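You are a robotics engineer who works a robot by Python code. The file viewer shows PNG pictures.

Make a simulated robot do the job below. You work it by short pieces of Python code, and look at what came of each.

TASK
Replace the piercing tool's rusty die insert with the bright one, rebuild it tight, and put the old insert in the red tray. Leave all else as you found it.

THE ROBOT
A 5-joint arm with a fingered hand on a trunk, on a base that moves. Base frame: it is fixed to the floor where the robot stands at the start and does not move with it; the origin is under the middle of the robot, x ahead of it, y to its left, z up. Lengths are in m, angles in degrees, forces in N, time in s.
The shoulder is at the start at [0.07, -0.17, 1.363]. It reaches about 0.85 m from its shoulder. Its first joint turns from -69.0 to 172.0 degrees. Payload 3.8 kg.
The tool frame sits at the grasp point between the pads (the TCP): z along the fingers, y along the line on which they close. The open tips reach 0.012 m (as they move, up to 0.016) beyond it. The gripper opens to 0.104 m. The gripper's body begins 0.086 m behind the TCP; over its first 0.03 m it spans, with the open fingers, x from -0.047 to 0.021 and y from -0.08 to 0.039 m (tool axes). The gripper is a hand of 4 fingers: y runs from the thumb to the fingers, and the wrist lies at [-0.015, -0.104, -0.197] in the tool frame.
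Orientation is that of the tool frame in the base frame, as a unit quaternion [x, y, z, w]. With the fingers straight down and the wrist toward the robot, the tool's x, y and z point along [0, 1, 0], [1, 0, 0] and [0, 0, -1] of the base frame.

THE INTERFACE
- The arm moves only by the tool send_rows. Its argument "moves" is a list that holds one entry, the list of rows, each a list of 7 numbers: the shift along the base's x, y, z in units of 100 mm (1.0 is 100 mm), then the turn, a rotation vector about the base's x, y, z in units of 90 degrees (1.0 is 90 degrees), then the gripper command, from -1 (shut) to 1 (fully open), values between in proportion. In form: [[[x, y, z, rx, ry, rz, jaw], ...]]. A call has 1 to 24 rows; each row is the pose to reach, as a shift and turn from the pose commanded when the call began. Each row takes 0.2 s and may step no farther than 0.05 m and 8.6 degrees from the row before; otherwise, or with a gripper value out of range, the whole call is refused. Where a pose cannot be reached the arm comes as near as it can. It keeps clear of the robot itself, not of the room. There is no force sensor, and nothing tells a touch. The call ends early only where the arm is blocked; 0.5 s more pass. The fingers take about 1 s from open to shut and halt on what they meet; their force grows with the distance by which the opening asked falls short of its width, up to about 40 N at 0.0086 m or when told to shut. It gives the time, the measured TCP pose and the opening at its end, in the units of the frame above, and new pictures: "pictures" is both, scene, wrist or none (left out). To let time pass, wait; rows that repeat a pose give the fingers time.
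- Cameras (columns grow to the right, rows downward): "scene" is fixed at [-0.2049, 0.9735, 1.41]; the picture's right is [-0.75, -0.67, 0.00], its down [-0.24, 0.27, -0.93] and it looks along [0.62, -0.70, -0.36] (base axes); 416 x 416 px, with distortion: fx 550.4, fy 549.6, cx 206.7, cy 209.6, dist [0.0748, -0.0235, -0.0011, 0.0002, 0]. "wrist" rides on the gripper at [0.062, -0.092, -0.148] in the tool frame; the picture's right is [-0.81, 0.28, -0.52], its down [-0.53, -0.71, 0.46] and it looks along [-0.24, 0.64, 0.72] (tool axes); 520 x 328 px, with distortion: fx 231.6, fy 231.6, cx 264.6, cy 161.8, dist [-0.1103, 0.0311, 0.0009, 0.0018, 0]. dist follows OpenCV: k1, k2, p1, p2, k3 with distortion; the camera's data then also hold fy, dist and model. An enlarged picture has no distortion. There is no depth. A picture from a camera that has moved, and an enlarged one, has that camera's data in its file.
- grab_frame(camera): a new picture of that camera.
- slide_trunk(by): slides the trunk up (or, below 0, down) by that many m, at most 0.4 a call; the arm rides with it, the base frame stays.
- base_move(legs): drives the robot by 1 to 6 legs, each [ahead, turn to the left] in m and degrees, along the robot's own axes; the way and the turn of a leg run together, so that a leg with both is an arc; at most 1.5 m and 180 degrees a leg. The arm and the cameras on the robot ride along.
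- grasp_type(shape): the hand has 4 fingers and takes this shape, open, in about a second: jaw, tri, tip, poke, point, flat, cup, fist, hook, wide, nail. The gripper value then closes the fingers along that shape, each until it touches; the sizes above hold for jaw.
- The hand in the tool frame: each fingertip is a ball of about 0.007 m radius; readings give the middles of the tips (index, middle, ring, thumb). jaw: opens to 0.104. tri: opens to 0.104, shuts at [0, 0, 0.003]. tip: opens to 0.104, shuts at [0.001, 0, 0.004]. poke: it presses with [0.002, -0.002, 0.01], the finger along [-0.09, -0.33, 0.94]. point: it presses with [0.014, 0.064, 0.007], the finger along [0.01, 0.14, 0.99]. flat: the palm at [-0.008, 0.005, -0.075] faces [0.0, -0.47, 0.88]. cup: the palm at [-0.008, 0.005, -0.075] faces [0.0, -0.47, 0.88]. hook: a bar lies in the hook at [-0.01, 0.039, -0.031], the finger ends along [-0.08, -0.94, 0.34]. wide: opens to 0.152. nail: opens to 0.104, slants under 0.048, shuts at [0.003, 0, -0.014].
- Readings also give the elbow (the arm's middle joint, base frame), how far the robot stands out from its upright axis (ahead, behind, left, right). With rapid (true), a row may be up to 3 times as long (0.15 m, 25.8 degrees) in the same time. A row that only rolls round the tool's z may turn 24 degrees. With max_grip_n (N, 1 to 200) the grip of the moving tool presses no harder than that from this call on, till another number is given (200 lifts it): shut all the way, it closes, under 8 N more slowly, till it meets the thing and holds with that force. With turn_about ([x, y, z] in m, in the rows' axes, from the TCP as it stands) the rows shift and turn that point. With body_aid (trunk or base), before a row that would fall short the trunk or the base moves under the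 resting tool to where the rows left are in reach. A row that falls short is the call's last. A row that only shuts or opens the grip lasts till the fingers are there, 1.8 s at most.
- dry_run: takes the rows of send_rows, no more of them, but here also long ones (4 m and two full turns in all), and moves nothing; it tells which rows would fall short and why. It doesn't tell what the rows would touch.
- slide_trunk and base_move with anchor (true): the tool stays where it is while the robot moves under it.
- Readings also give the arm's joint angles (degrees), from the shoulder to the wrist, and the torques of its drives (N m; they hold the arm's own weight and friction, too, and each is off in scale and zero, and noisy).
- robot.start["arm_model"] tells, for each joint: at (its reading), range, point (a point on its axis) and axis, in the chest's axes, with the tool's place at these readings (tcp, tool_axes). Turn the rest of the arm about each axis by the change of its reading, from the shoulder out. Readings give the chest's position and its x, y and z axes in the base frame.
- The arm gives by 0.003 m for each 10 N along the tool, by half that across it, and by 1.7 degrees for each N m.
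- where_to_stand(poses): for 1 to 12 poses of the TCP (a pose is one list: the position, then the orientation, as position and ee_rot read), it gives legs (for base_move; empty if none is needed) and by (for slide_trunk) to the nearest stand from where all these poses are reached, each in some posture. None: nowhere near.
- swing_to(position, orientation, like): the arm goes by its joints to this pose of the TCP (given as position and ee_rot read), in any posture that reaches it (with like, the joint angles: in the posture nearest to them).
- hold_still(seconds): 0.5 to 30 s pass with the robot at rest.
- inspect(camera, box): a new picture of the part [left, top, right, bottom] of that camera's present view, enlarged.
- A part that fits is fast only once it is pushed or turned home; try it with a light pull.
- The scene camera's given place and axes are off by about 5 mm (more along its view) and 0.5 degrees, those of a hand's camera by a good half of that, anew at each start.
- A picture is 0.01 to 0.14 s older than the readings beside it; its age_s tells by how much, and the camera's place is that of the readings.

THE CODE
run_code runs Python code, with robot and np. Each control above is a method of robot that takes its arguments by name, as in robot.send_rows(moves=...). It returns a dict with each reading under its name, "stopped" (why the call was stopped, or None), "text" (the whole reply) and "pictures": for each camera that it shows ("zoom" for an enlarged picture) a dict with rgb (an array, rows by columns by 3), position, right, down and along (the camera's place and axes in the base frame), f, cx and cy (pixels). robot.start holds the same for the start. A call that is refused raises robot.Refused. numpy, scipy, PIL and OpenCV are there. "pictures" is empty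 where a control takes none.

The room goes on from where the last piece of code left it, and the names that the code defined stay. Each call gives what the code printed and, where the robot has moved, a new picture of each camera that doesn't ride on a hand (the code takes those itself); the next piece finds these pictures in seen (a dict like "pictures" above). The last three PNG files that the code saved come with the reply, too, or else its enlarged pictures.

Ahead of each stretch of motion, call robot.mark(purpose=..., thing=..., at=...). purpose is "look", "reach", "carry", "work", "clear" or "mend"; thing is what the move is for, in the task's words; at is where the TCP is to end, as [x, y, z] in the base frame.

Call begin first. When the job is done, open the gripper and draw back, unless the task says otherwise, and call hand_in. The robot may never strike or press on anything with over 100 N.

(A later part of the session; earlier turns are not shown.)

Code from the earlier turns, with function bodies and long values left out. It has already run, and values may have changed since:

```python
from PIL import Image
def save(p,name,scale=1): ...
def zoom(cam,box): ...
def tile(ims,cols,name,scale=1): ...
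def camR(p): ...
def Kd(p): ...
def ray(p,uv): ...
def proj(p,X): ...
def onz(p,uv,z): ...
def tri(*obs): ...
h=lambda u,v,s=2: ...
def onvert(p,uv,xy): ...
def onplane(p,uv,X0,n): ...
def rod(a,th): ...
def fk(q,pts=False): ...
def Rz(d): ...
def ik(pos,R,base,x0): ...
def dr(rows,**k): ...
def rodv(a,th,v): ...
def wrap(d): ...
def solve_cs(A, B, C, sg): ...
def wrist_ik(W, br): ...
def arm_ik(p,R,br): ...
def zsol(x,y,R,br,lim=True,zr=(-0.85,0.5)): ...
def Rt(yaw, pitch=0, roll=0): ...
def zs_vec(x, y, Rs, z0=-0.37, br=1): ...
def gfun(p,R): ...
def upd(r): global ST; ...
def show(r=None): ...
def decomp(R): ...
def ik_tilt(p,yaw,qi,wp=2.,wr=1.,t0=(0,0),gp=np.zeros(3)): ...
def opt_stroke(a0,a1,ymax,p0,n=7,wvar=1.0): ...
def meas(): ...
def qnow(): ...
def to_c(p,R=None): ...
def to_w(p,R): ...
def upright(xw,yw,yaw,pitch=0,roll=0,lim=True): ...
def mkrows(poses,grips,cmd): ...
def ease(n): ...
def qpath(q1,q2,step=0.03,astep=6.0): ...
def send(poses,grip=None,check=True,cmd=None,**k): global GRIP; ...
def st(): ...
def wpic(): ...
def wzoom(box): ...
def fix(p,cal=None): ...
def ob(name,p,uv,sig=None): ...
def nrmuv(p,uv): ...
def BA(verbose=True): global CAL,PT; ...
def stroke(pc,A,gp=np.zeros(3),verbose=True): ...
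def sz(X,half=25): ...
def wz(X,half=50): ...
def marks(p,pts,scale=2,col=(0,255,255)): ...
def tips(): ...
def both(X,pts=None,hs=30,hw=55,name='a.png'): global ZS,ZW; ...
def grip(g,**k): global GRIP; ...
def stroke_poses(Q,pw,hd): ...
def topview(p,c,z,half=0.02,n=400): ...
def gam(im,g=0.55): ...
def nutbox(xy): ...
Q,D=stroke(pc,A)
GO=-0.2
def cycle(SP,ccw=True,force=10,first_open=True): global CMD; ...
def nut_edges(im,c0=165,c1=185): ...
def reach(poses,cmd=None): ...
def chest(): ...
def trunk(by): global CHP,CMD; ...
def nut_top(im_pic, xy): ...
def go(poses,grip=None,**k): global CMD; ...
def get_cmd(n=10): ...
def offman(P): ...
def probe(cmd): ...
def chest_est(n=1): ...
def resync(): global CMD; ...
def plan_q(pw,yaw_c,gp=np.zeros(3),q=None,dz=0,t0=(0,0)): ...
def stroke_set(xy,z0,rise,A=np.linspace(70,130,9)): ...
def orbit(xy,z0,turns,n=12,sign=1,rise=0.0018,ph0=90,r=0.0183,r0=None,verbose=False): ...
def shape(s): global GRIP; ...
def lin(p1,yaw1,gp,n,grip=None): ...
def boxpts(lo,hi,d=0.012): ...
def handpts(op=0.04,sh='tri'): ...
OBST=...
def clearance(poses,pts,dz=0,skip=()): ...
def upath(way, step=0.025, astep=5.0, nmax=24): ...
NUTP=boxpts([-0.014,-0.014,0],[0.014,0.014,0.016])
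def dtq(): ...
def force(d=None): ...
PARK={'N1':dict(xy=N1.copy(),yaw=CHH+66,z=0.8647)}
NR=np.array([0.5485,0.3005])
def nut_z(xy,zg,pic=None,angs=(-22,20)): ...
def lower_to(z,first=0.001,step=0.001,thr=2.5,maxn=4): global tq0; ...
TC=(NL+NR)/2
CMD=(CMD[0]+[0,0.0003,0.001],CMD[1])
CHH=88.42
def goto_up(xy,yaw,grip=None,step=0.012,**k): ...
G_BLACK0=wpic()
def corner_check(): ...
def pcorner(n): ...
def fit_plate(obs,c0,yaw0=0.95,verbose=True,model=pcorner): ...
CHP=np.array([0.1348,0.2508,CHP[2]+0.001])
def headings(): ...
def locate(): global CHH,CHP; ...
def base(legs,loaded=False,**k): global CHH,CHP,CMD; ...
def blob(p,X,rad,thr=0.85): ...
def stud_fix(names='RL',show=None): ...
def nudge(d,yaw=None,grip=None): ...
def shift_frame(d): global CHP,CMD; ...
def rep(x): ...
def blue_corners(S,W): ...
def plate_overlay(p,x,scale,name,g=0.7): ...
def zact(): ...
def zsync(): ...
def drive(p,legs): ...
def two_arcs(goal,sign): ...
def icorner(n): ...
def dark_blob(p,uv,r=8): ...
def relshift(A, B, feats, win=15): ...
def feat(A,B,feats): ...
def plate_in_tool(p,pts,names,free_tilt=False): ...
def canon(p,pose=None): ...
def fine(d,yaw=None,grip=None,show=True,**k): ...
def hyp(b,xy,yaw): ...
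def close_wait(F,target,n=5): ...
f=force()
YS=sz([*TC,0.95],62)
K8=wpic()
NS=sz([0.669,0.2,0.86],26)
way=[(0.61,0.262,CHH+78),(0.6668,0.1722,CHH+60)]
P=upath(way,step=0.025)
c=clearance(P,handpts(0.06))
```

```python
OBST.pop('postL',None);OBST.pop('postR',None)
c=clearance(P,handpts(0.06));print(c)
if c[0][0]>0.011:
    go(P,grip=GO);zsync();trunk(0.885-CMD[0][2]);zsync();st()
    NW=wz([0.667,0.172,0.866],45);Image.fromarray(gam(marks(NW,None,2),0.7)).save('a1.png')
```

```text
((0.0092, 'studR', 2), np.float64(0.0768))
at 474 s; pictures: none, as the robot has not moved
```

```python
best=None
for wp in [(0.61,0.262,78),(0.60,0.25,78),(0.59,0.245,80),(0.60,0.245,84),(0.61,0.245,74)]:
    P=upath([(wp[0],wp[1],CHH+wp[2]),(0.6668,0.1722,CHH+60)],step=0.025);c=clearance(P,handpts(0.06));print(wp,c)
    if best is None or c[0][0]>best[0]: best=(c[0][0],P)
if best[0]>0.009:
    go(best[1],grip=GO);zsync();trunk(0.885-CMD[0][2]);zsync();st()
    NW=wz([0.667,0.172,0.866],45);Image.fromarray(gam(marks(NW,None,2),0.7)).save('a1.png')
```

```text
(0.61, 0.262, 78) ((0.0092, 'studR', 2), np.float64(0.0768))
(0.6, 0.25, 78) ((0.004, 'studR', 1), np.float64(0.0768))
(0.59, 0.245, 80) ((0.0, 'studR', 3), np.float64(0.0768))
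(0.6, 0.245, 84) ((0.006, 'studR', 1), np.float64(0.0768))
(0.61, 0.245, 74) ((0.0028, 'studR', 1), np.float64(0.0768))
t 477.1 p [0.6664 0.1743 0.8858] ypr [149.75  -0.16   0.04] open 0.041 q [-61.8 102.   65.5  56.9  50.1] chest [0.1212, -0.1528, 1.278] 89.81
at 477 s; pictures: scene, a1.png
```

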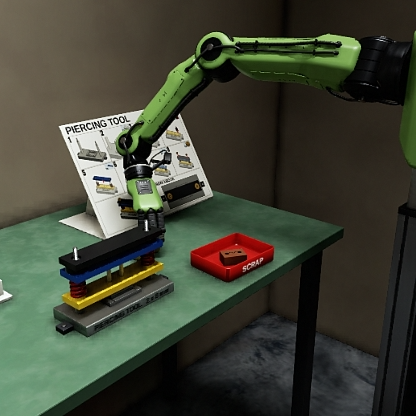

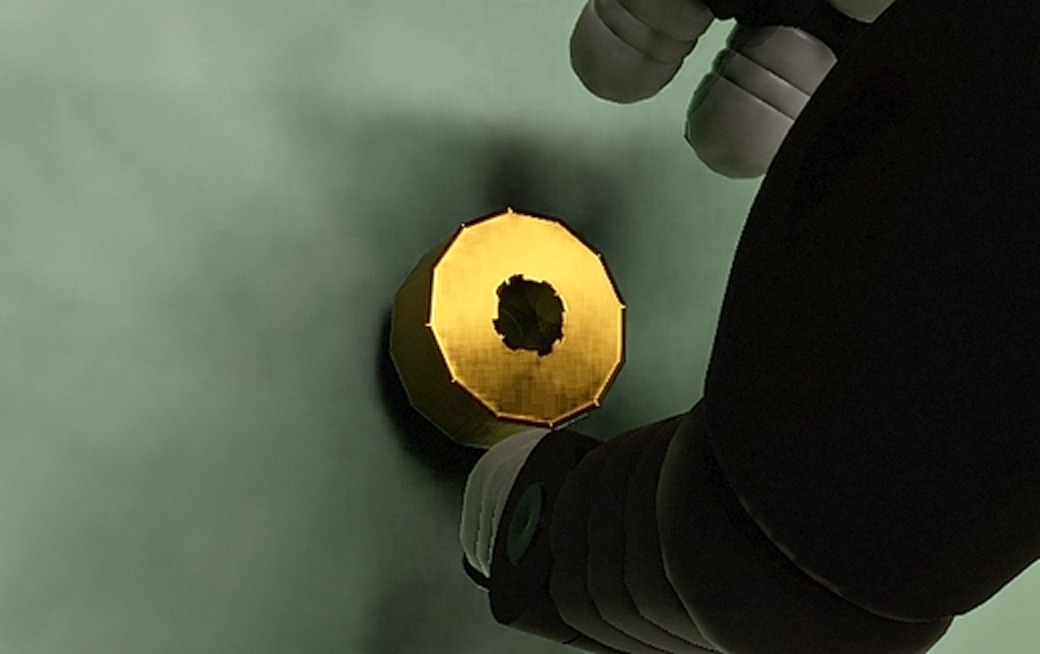

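```python
def rel(p,uv,dz):
    c=canon(p);t,R=c['tool'];X=onz(fix(c),uv,t[2]+dz);return X-t
print(zact());r=rel(NW,h(528,316),0.866-zact());print('now',r,r@NW['tool'][1])
for n,uv in (('N1',(522,340)),('N2',(521,985-654))):
    p_=PARK[n]['img'];r0=rel(p_,h(*uv),0.0015);print(n,r0,r0@p_['tool'][1])
for d in ([0,0],[0.001,-0.002]): print(upright(*(CMD[0][:2]+d),decomp(CMD[1])[0])[0])
```

```text
0.8860642340589064
now [ 0.0009 -0.002  -0.0201] [ 0.0012 -0.0018  0.0201]
N1 [0.0001 0.002  0.0015] [-0.0018  0.0008 -0.0015]
N2 [0.0005 0.0001 0.0015] [-0.0004 -0.0004 -0.0015]
[0.6668 0.1722 0.8845]
[0.6678 0.1702 0.8836]
at 477 s; pictures: none, as the robot has not moved
```

```python
za=zact();z0=CMD[0][2];nudge([0.0007,-0.002]);dz=CMD[0][2]-z0
trunk(0.8648-za-dz);st()
NW=wz([0.667,0.172,0.866],45);Image.fromarray(gam(marks(NW,None,2),0.7)).save('a1.png')
close_wait(10,0.026);st();print(np.array(ST['fingertips']))
NW2=wz([0.667,0.172,0.866],45);Image.fromarray(gam(marks(NW2,None,2),0.7)).save('a2.png')
```

```text
t 478.6 p [0.6672 0.1706 0.8647] ypr [149.75  -0.16   0.04] open 0.041 q [-62.  101.7  65.5  56.8  49.7] chest [0.1213, -0.1523, 1.2593] 89.81 
open 0.0189
t 480.5 p [0.6674 0.1705 0.8642] ypr [149.75  -0.16   0.04] open 0.0189 q [-62.1 101.7  65.5  56.8  49.7] chest [0.1218, -0.1521, 1.2593] 89.81 
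[[ 0.0089  0.0144  0.0034]
 [-0.0075  0.0164  0.0029]
 [-0.0241 -0.007  -0.0616]
 [-0.0002 -0.0185  0.0032]]
at 480 s; pictures: scene, a1.png, a2.png
```

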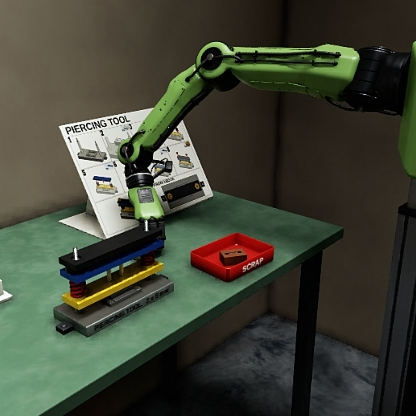

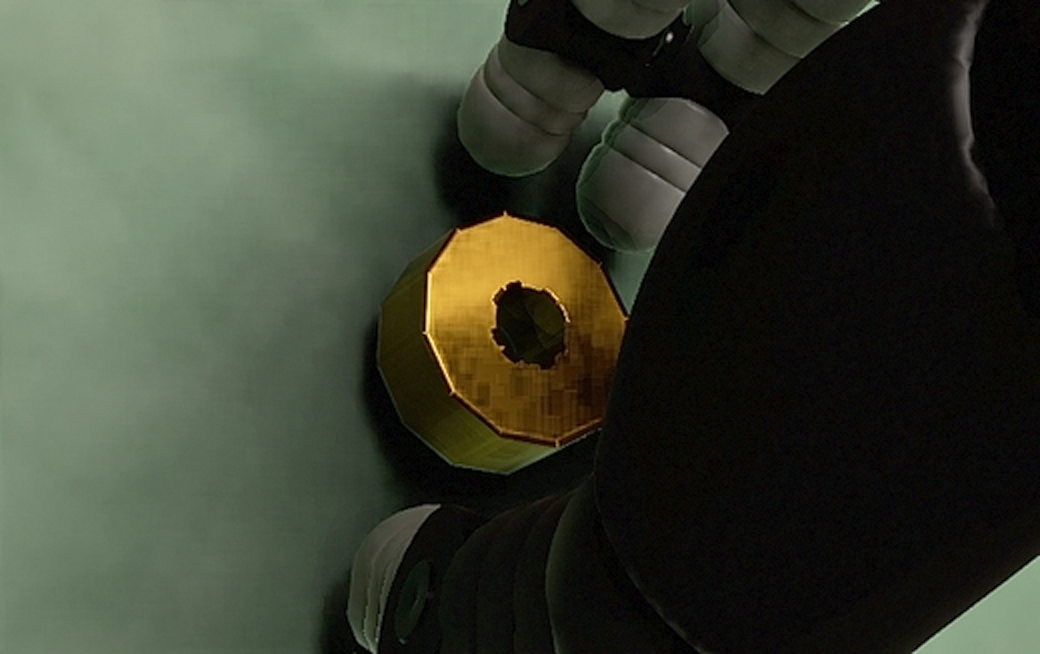

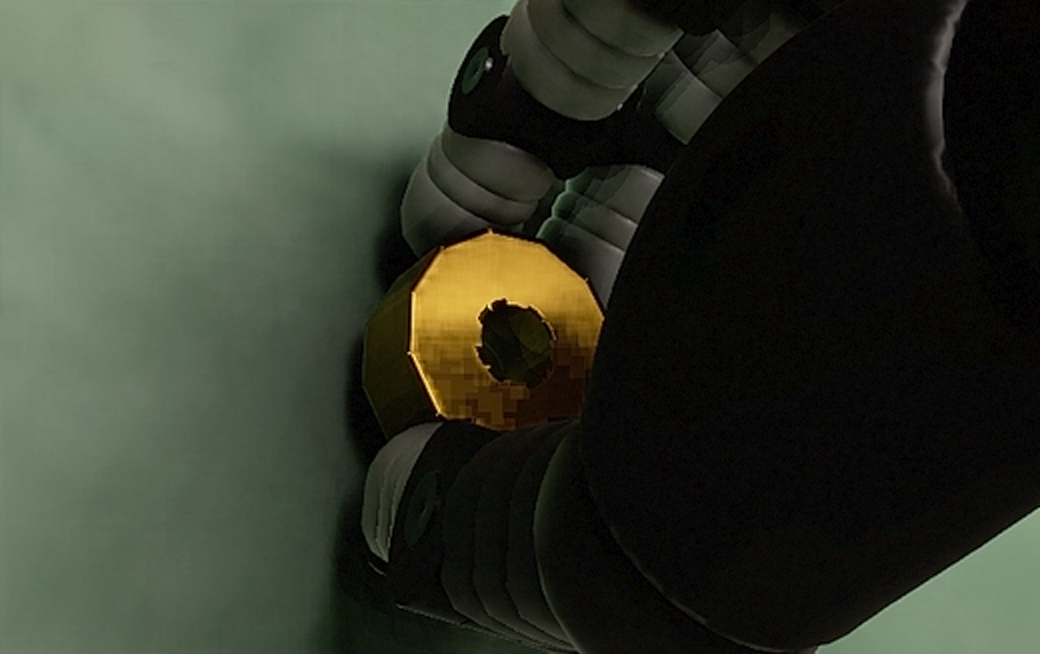

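```python
print(to_c([*NR,0]))
for zc in (-0.25,-0.26,-0.27,-0.28,-0.29):
    out=[];q=qnow()
    for a in (66,70,74,83,92,101,110,119,128):
        qq,d,e=ik_tilt(np.r_[to_c([*NR,0])[:2],zc],a,np.array([-55,130,69,72,47.]));out.append(round(float(np.hypot(*np.atleast_1d(d)[:2])),1))
    print(zc,out,qq.round(1))
print(Q)
P=upath([(0.615,0.262,CHH+82),(NR[0],NR[1],CHH+108)],step=0.025);dz=1.032-P[-1][0][2];print(dz,np.array([p for p,R in P])+[0,0,dz])
print(clearance(P,np.r_[handpts(0.03),NUTP],dz))
```

```text
[ 0.4548 -0.4256 -1.2576]
-0.25 [66.0, 70.0, 74.0, 83.0, 92.0, 101.0, 110.0, 119.0, 128.1] [-64.  136.6  57.   90.9  15.5]
-0.26 [66.0, 70.0, 74.0, 83.0, 92.0, 101.0, 110.0, 119.0, 128.0] [-64.  136.   58.6  88.1  14.4]
-0.27 [66.0, 70.0, 74.0, 83.0, 92.0, 101.0, 110.0, 119.0, 128.0] [-64.  135.4  60.3  85.1  13.2]
-0.28 [66.0, 70.0, 74.0, 83.0, 92.0, 101.0, 110.0, 119.0, 128.0] [-64.  134.8  61.9  82.1  11.9]
-0.29 [66.0, 70.0, 74.0, 83.0, 92.0, 101.0, 110.0, 119.0, 128.0] [-64.  134.1  63.6  79.   10.6]
[[-43.5698 127.5306  75.6295  62.9572  74.3185]
 [-44.6834 129.0043  74.5744  65.5069  67.2349]
 [-46.1312 130.6952  73.1023  68.51    60.3845]
 [-48.064  132.7284  71.0174  72.1451  53.8891]
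 [-50.6045 135.1411  68.1214  76.5852  47.8002]
 [-53.7167 137.755   64.373   81.8292  41.923 ]
 [-57.0573 140.1424  60.1259  87.4648  35.727 ]
 [-60.0469 141.8503  56.1267  92.7002  28.6362]
 [-62.3631 142.7778  52.8804  97.0163  20.5432]]
0.03790826123108282 [[0.6625 0.1818 0.9099]
 [0.6558 0.1971 0.9225]
 [0.6475 0.2146 0.9385]
 [0.6373 0.233  0.9572]
 [0.6249 0.251  0.9778]
 [0.6098 0.2667 0.9971]
 [0.5946 0.2779 1.0109]
 [0.5802 0.2861 1.0201]
 [0.5672 0.2924 1.026 ]
 [0.5565 0.2971 1.0297]
 [0.5485 0.3005 1.032 ]]
((0.0038, 'stack', 5), np.float64(0.0439))
at 480 s; pictures: none, as the robot has not moved
```

```python
for zc in (-0.23,-0.245,-0.26,-0.275):
    out=[]
    for a in (66,70,74,83,92,101,110,119,128):
        qq,d,e=ik_tilt(np.r_[to_c([*NR,0])[:2],zc],a,np.array([-55,130,69,72,47.]));out.append(round(float(np.hypot(d[1],d[2])),1))
    print(zc,out,qq.round(1))
for wp in [(0.635,0.275,80),(0.64,0.285,80),(0.63,0.29,85),(0.645,0.27,76)]:
    P=upath([(wp[0],wp[1],CHH+wp[2]),(NR[0],NR[1],CHH+108)],step=0.025);dz=1.034-P[-1][0][2];print(wp,dz,clearance(P,np.r_[handpts(0.03),NUTP],dz),max(p[2] for p,R in P)+dz)
```

```text
-0.23 [9.5, 8.1, 6.8, 4.4, 2.9, 2.4, 2.8, 4.6, 8.2] [-63.8 137.6  54.1  96.1  17.4]
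-0.245 [7.8, 6.4, 5.1, 2.8, 1.5, 1.1, 1.8, 3.5, 8.4] [-64.  136.9  56.2  92.3  16. ]
-0.26 [5.9, 4.5, 3.3, 1.0, 0.2, 0.3, 0.6, 2.5, 9.2] [-64.  136.   58.6  88.1  14.4]
-0.275 [3.7, 2.3, 1.1, 1.0, 2.1, 1.9, 0.8, 3.2, 10.5] [-64.  135.1  61.1  83.6  12.6]
(0.635, 0.275, 80) 0.039908261231082376 ((0.015, 'studR', 12), np.float64(0.0469)) 1.0520119779813562
(0.64, 0.285, 80) 0.039908261231082376 ((0.015, 'studR', 13), np.float64(0.0471)) 1.0777770032195189
(0.63, 0.29, 85) 0.03990826123108282 ((0.015, 'studR', 13), np.float64(0.0468)) 1.0767933480575034
(0.645, 0.27, 76) 0.03990826123108249 ((0.015, 'studR', 12), np.float64(0.0474)) 1.0546995012071738
at 480 s; pictures: none, as the robot has not moved
```

```python
robot.mark(purpose='carry',thing='right brass nut',at=[NR[0],NR[1],1.0025])
trunk(0.04);zsync()
P=upath([(0.635,0.275,CHH+80),(NR[0],NR[1],CHH+110)],step=0.025);print(P[-1][0],clearance(P,np.r_[handpts(0.03),NUTP]))
assert P[-1][0][2]>1.028
go(P);zsync();trunk(1.024-zact());st();print(zact(),np.array(ST['fingertips']))
NW=wz([*NR,1.015],45);NS=sz([*NR,1.008],20)
Image.fromarray(gam(marks(NW,None,2.5),0.7)).save('a1.png');Image.fromarray(gam(marks(NS,[[*NR,1.002],[*NR,1.009],[*NR,1.0255]],2.5),0.7)).save('a2.png')
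```

```text
[0.5485 0.3005 1.0317] ((0.0127, 'studR', 12), np.float64(0.0479))
t 485.7 p [0.5501 0.3002 1.0259] ypr [-160.46   -0.23   -0.12] open 0.0176 q [-61.3 134.7  63.2  79.9  34.5] chest [0.1207, -0.1525, 1.2912] 89.81 
1.025509794891471 [[ 0.0084  0.0119  0.0036]
 [-0.0066  0.0164  0.0039]
 [-0.0245 -0.0044 -0.0638]
 [-0.001  -0.0196  0.0032]]
at 486 s; pictures: scene, a1.png, a2.png
```

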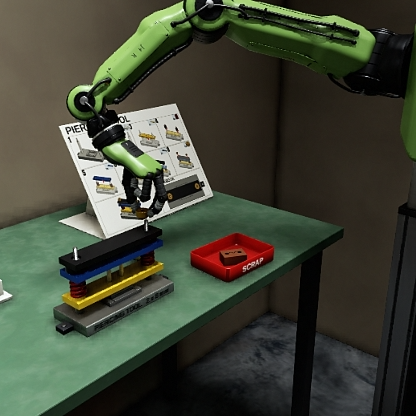

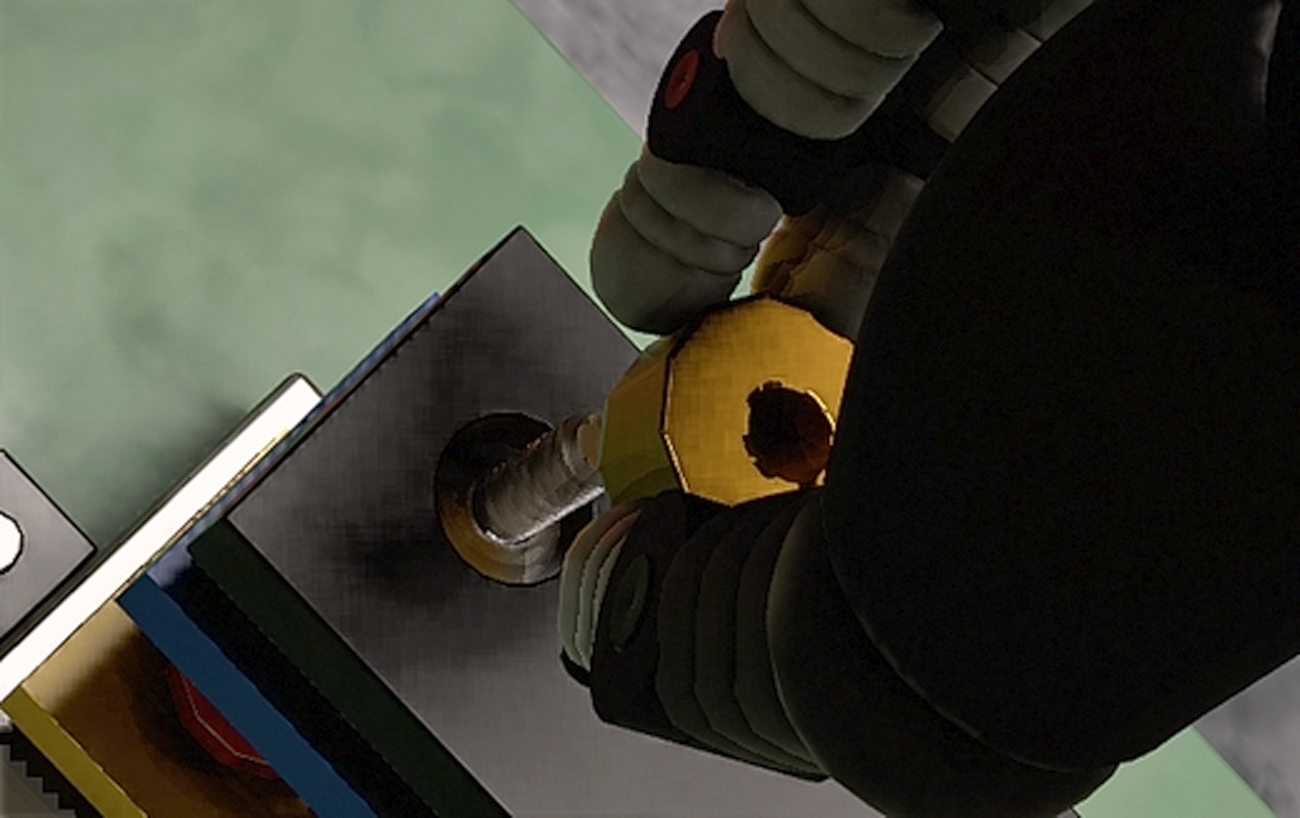

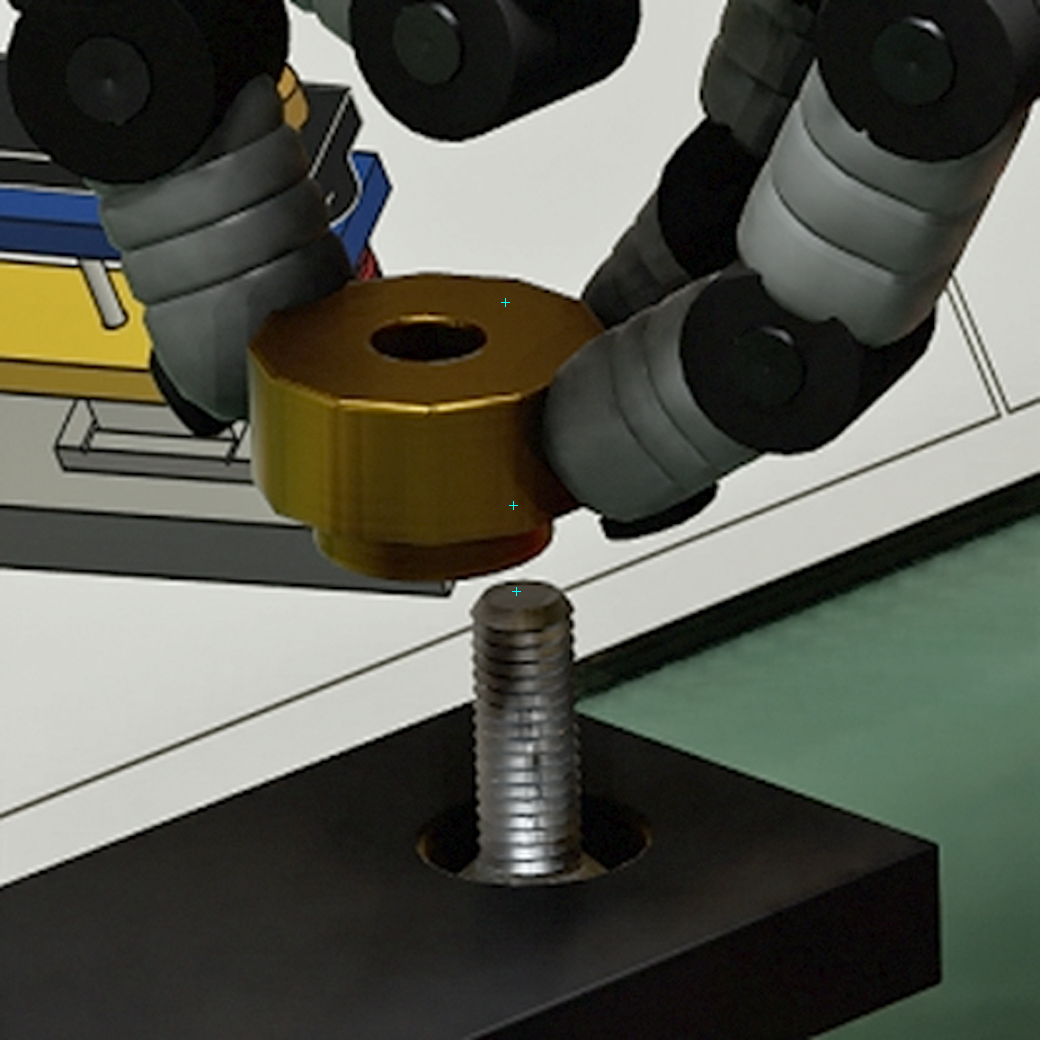

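```python
s=2.5;Nc=fix(canon(NW));Sc=fix(NS)
nt,e1=tri((Nc,h(789,432,s)),(Sc,h(429,338,s)));hp,e2=tri((Nc,h(517,498,s)),(Sc,h(534,840,s)))
print('nut top',nt,e1,'plate hole',hp,e2)
print('stud top scene',onz(Sc,h(523,598,s),1.002),'stud base wrist',onz(Nc,h(508,508,s),0.979), 'stud top wrist',onz(Nc,h(597,446,s),1.002))
t,R=meas();print('nut in tool',(nt-t)@R)
T=np.array(ST['fingertips'])[[0,1,3]]
def cen(T):
    A=2*(T[1:,:2]-T[0,:2]);b=(T[1:,:2]**2).sum(1)-(T[0,:2]**2).sum();c=np.linalg.solve(A,b);return c,np.linalg.norm(T[0,:2]-c)
print(cen(T),t+R@np.r_[cen(T)[0],0])
print('nut by wrist only',onz(Nc,h(789,432,s),t[2]+0.001))
```

```text
nut top [0.5475 0.3092 1.0253] [8.978497056882733e-05, 8.978497056896864e-05] plate hole [0.5472 0.3009 0.982 ] [0.00011195253411080719, 0.00011195253411086273]
stud top scene [0.5471 0.3011 1.002 ] stud base wrist [0.5472 0.3014 0.979 ] stud top wrist [0.5485 0.3007 1.002 ]
nut in tool [-0.0094 -0.0006  0.0006]
(array([-0.0038, -0.0016]), np.float64(0.018216495390901987)) [0.5503 0.3043 1.0259]
nut by wrist only [0.5487 0.3089 1.0269]
at 486 s; pictures: none, as the robot has not moved
```

```python
gpn=np.array([-0.0094,-0.0006,0.0])
cur=CMD[0]+CMD[1]@gpn;tgt=cur+np.r_[hp[:2]-nt[:2]+[0.0001,0.0002],-0.002]
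c=[]
for a in range(98,112,2):
    P_,q_=plan_q(tgt,a,gpn);d=decomp(P_[1]);c.append((np.hypot(d[1],d[2]),a,P_));print(a,np.round(d,2))
b=min(c,key=lambda e:e[0]+0.02*abs(e[1]-110));print(b[1])
go(lin(tgt,b[1],gpn,2));st();print(np.array(ST['fingertips']))
NW=wz([*NR,1.015],45);NS=sz([*NR,1.008],20)
Image.fromarray(gam(marks(NW,None,2.5),0.7)).save('a1.png');Image.fromarray(gam(marks(NS,[[*NR,1.002],[*NR,1.009],[*NR,1.0255]],2.5),0.7)).save('a2.png')
```

```text
98 [-172.19   -0.61    0.62]
100 [-170.19   -0.66    0.57]
102 [-168.19   -0.74    0.54]
104 [-166.19   -0.86    0.51]
106 [-164.19   -1.03    0.47]
108 [-162.19   -1.24    0.4 ]
110 [-160.19   -1.5     0.28]
100
t 486.7 p [0.5472 0.2938 1.0237] ypr [-170.35   -0.76    0.34] open 0.0176 q [-57.5 130.7  68.2  74.3  42.4] chest [0.1207, -0.152, 1.2912] 89.81 
[[ 0.0085  0.0099  0.0031]
 [-0.0086  0.0168  0.0033]
 [-0.025  -0.0041 -0.0641]
 [ 0.0007 -0.0177  0.0026]]
at 487 s; pictures: scene, a1.png, a2.png
```

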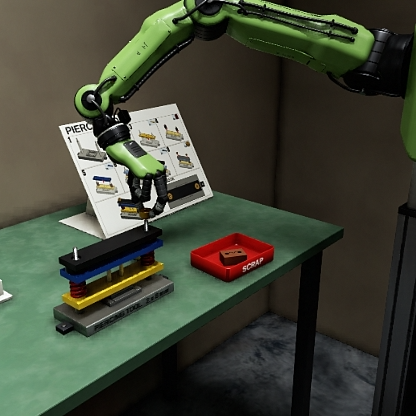

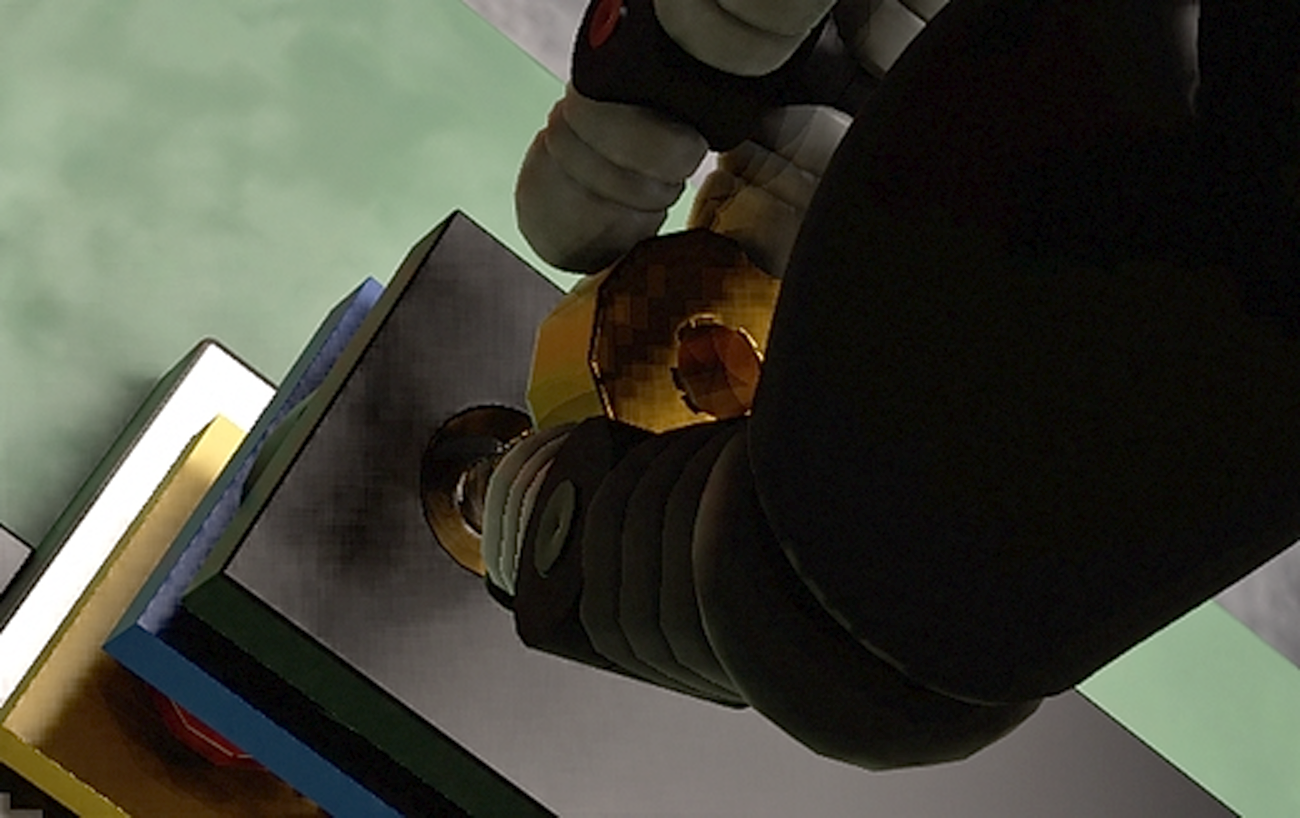

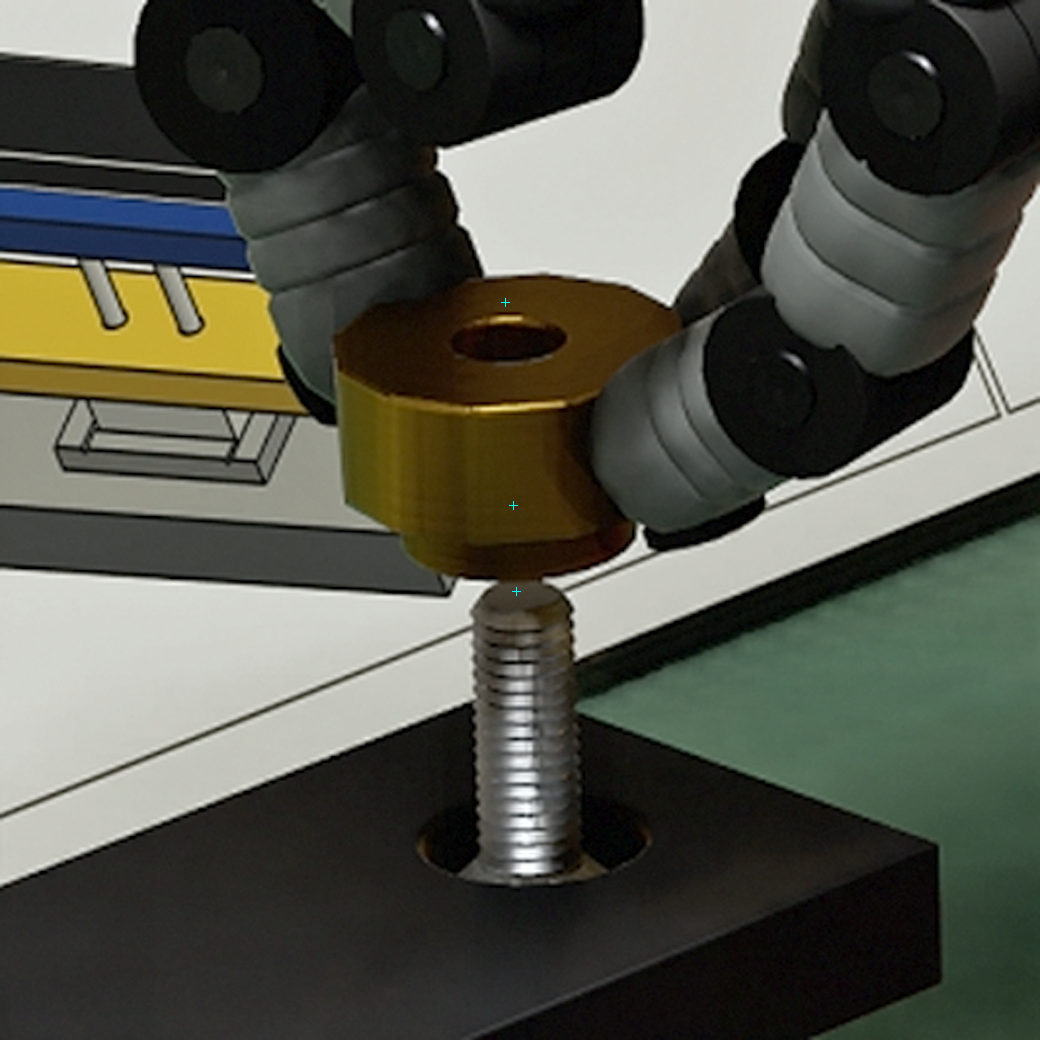

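```python
s=2.5;Nc=fix(canon(NW));Sc=fix(NS)
nt,e1=tri((Nc,h(719,367,s)),(Sc,h(509,338,s)));hp,e2=tri((Nc,h(499,492,s)),(Sc,h(534,840,s)))
print('nut top',nt,e1,'plate hole',hp,e2,'diff',nt-hp)
print('nut bottom',onz(Sc,h(519,540,s),nt[2]-0.0165))
if np.linalg.norm((nt-hp)[:2])<0.0012:
    tq0=np.array(ST['joint torques']);trunk(-0.011);print(zact(),force())
    NS=sz([*NR,1.008],20);Image.fromarray(gam(marks(NS,[[*NR,1.002],[*NR,1.009],[*NR,1.0255]],2.5),0.7)).save('a2.png')
```

```text
nut top [0.5463 0.3026 1.0236] [0.00031208849398579533, 0.00031208849398574676] plate hole [0.5469 0.3016 0.9822] [0.00034233263580632316, 0.00034233263580638805] diff [-0.0005  0.001   0.0414]
nut bottom [0.5464 0.3019 1.0071]
1.0119282821402147 [ 0.4 -0.4  0.5]
at 488 s; pictures: scene, a2.png
```

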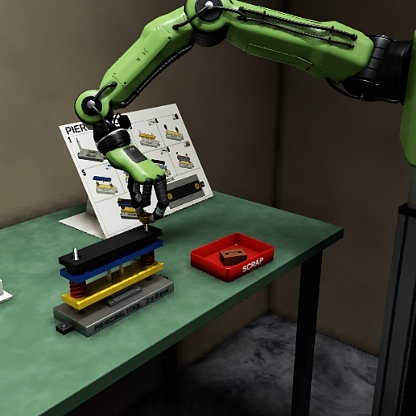

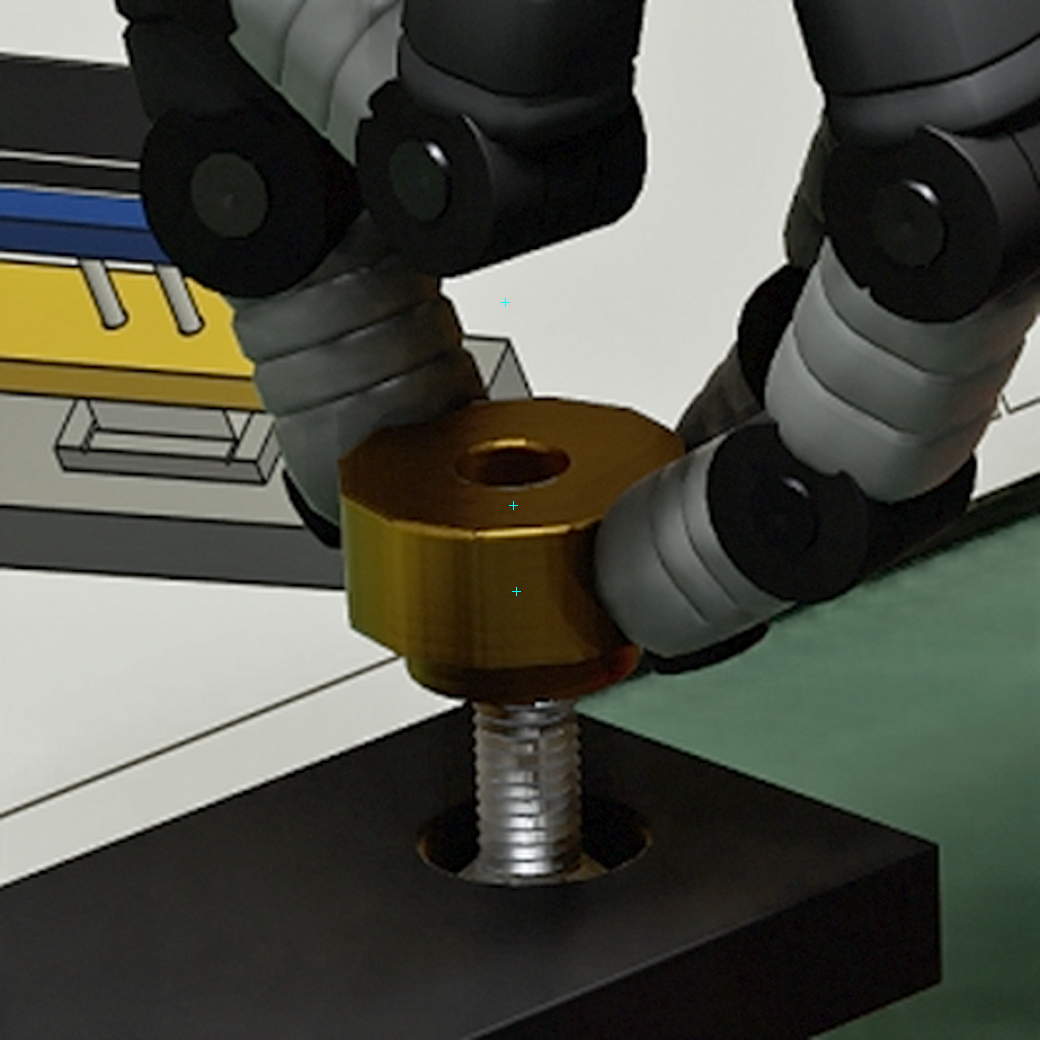

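```python
trunk(-0.0098);print(zact(),force());st()
print(nut_z(NR,1.004)[0])
NS=sz([*NR,1.008],20);Image.fromarray(gam(marks(NS,[[*NR,1.002],[*NR,1.009],[*NR,1.0255]],2.5),0.7)).save('a2.png');print(np.array(ST['fingertips']))
```

```text
1.0021810963564097 [-1.   0.5  2.3]
t 488.4 p [0.5475 0.2922 1.0022] ypr [-170.35   -0.85    0.42] open 0.0175 q [-57.5 130.6  68.   74.6  42.4] chest [0.1217, -0.1524, 1.2694] 89.81 
1.0033
[[ 0.0079  0.0102  0.0029]
 [-0.0086  0.0168  0.0033]
 [-0.0244 -0.0032 -0.0659]
 [ 0.0007 -0.0177  0.0026]]
at 488 s; pictures: scene, a2.png
```

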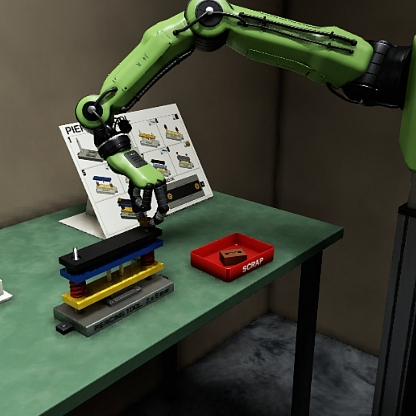

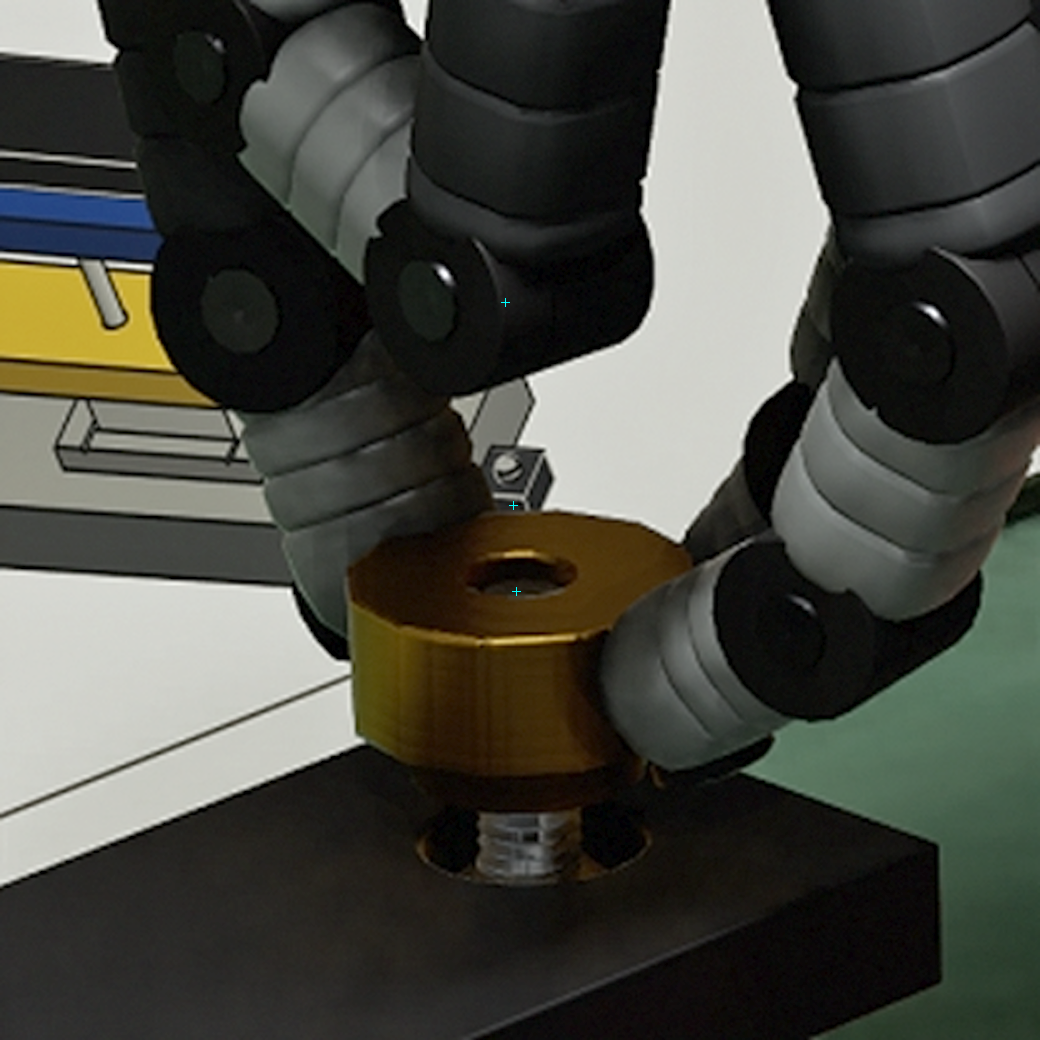

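```python
zsync()
NW=wz([*NR,1.002],40);Image.fromarray(gam(marks(NW,None,2),0.7)).save('a1.png')
cur=CMD[0]+CMD[1]@gpn;print(cur,CMD[0],zact())
robot.mark(purpose='work',thing='right brass nut (screw on)',at=[NR[0],NR[1],0.998])
go(lin(cur-[0,0,0.0006],70,gpn,5));st();print(force(),np.array(ST['fingertips']))
z,p_=nut_z(NR,1.003);print(z);Image.fromarray(gam(marks(p_,None,2),0.7)).save('a2.png')
NW2=wz([*NR,1.002],40);Image.fromarray(gam(marks(NW2,None,2),0.7)).save('a3.png')
```

```text
[0.5457 0.3015 1.0008] [0.5467 0.2921 1.0009] 1.0021810963564097
t 489.8 p [0.5447 0.2941 1.0021] ypr [159.93  -1.81   5.59] open 0.0184 q [-49.8 122.7  76.2  60.6  68.4] chest [0.122, -0.1523, 1.2695] 89.81 
[ 6.  -5.8  5.9] [[ 0.0079  0.0102  0.0029]
 [-0.01    0.0166  0.0033]
 [-0.0244 -0.0032 -0.0659]
 [ 0.001  -0.0177  0.0032]]
1.0032
at 490 s; pictures: scene, a1.png, a2.png, a3.png
```

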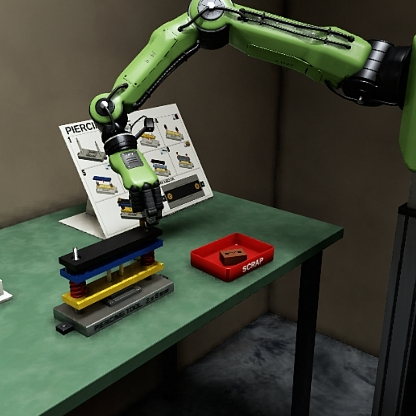

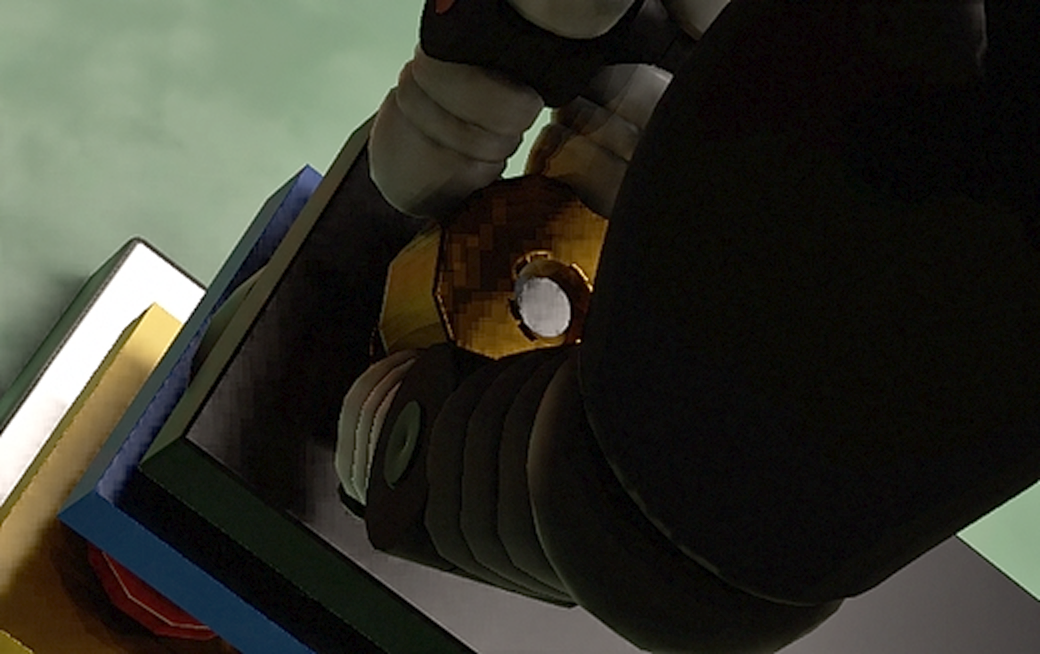

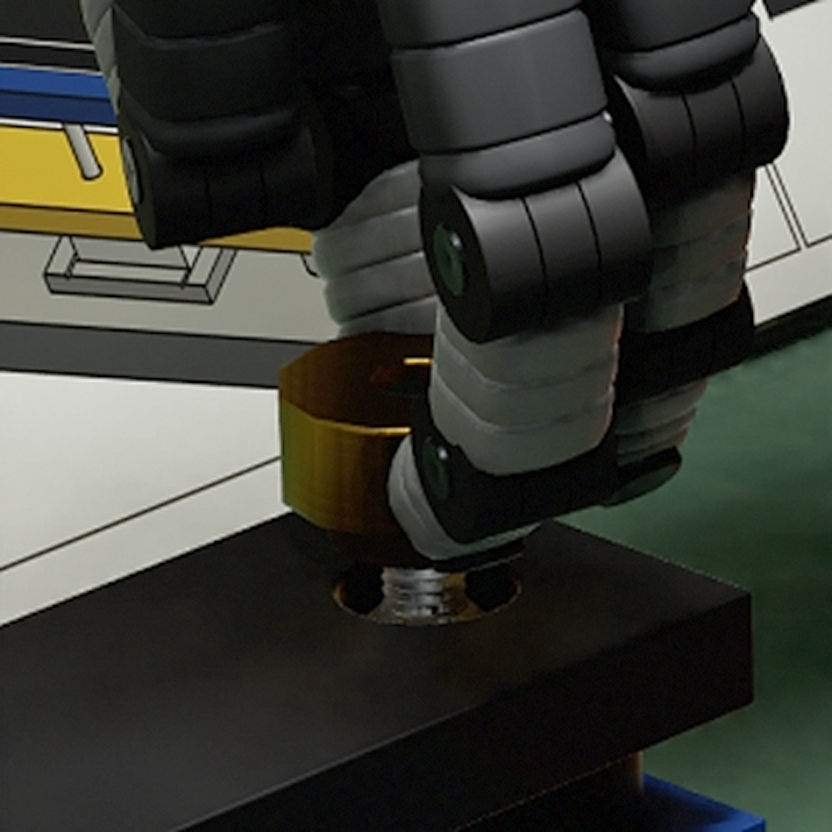

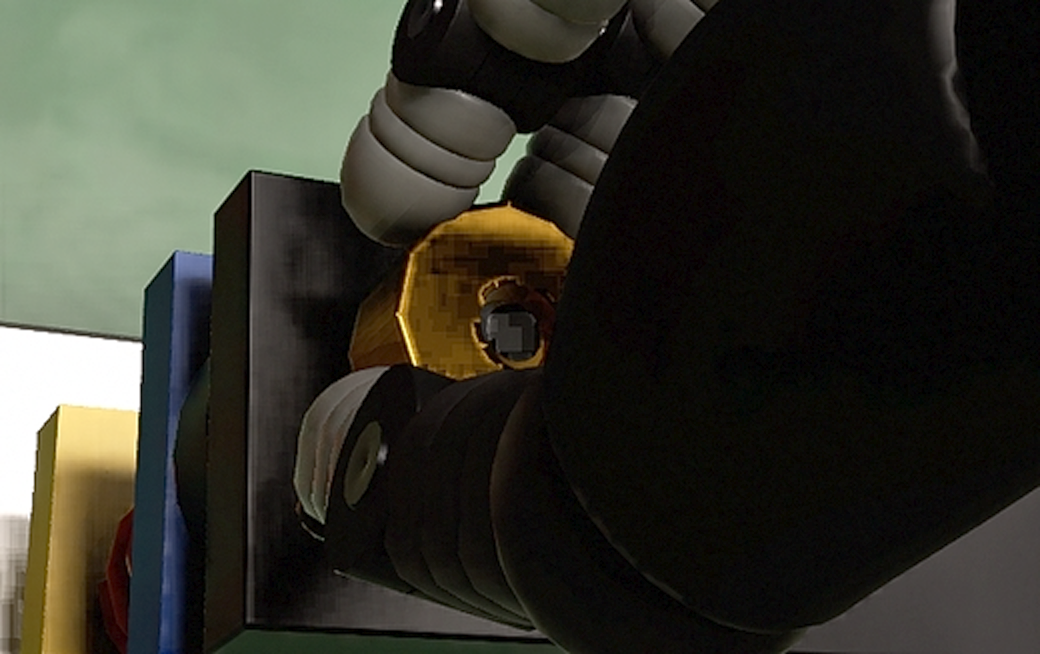

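```python
NRc=np.array([cur[0],cur[1]]);print(NRc)
zs=1.0020-(zact()-CMD[0][2])
def seq(xy,z,A):
    out=[];q=qnow()
    for k,a in enumerate(A):
        zz=z if np.isscalar(z) else z[k]
        P,q=plan_q([xy[0],xy[1],zz],a,q=q);out.append(P)
    return out
NRc=np.array([0.5470,0.3008])
cur0=CMD[0].copy();A=np.linspace(70,116,8)[1:];P=[CMD];q=qnow()
for k,a in enumerate(A):
    f=min(1,(k+1)/3);xy=cur0[:2]*(1-f)+NRc*f;Pq,q=plan_q([*xy,zs],a,q=q);P.append(Pq)
print([tuple(np.round(decomp(R)[1:],1)) for p,R in P])
go(P,grip=GO);st()
z,p_=nut_z(NR,1.003);print(z);Image.fromarray(gam(marks(p_,None,2),0.7)).save('a2.png')
NW2=wz([*NR,1.002],40);Image.fromarray(gam(marks(NW2,None,2),0.7)).save('a3.png')
```

```text
[0.5457 0.3015]
[(np.float64(-1.6), np.float64(5.6)), (np.float64(-1.0), np.float64(2.9)), (np.float64(-0.3), np.float64(0.6)), (np.float64(0.6), np.float64(-0.9)), (np.float64(0.9), np.float64(-1.0)), (np.float64(0.9), np.float64(-0.6)), (np.float64(0.3), np.float64(-0.1)), (np.float64(-0.9), np.float64(-0.2))]
t 492.8 p [0.5484 0.2996 1.0031] ypr [-154.26   -1.17   -0.35] open 0.0412 q [-63.7 136.5  60.7  83.4  29.2] chest [0.1206, -0.1511, 1.2701] 89.81 
1.0032
at 493 s; pictures: scene, a2.png, a3.png
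```

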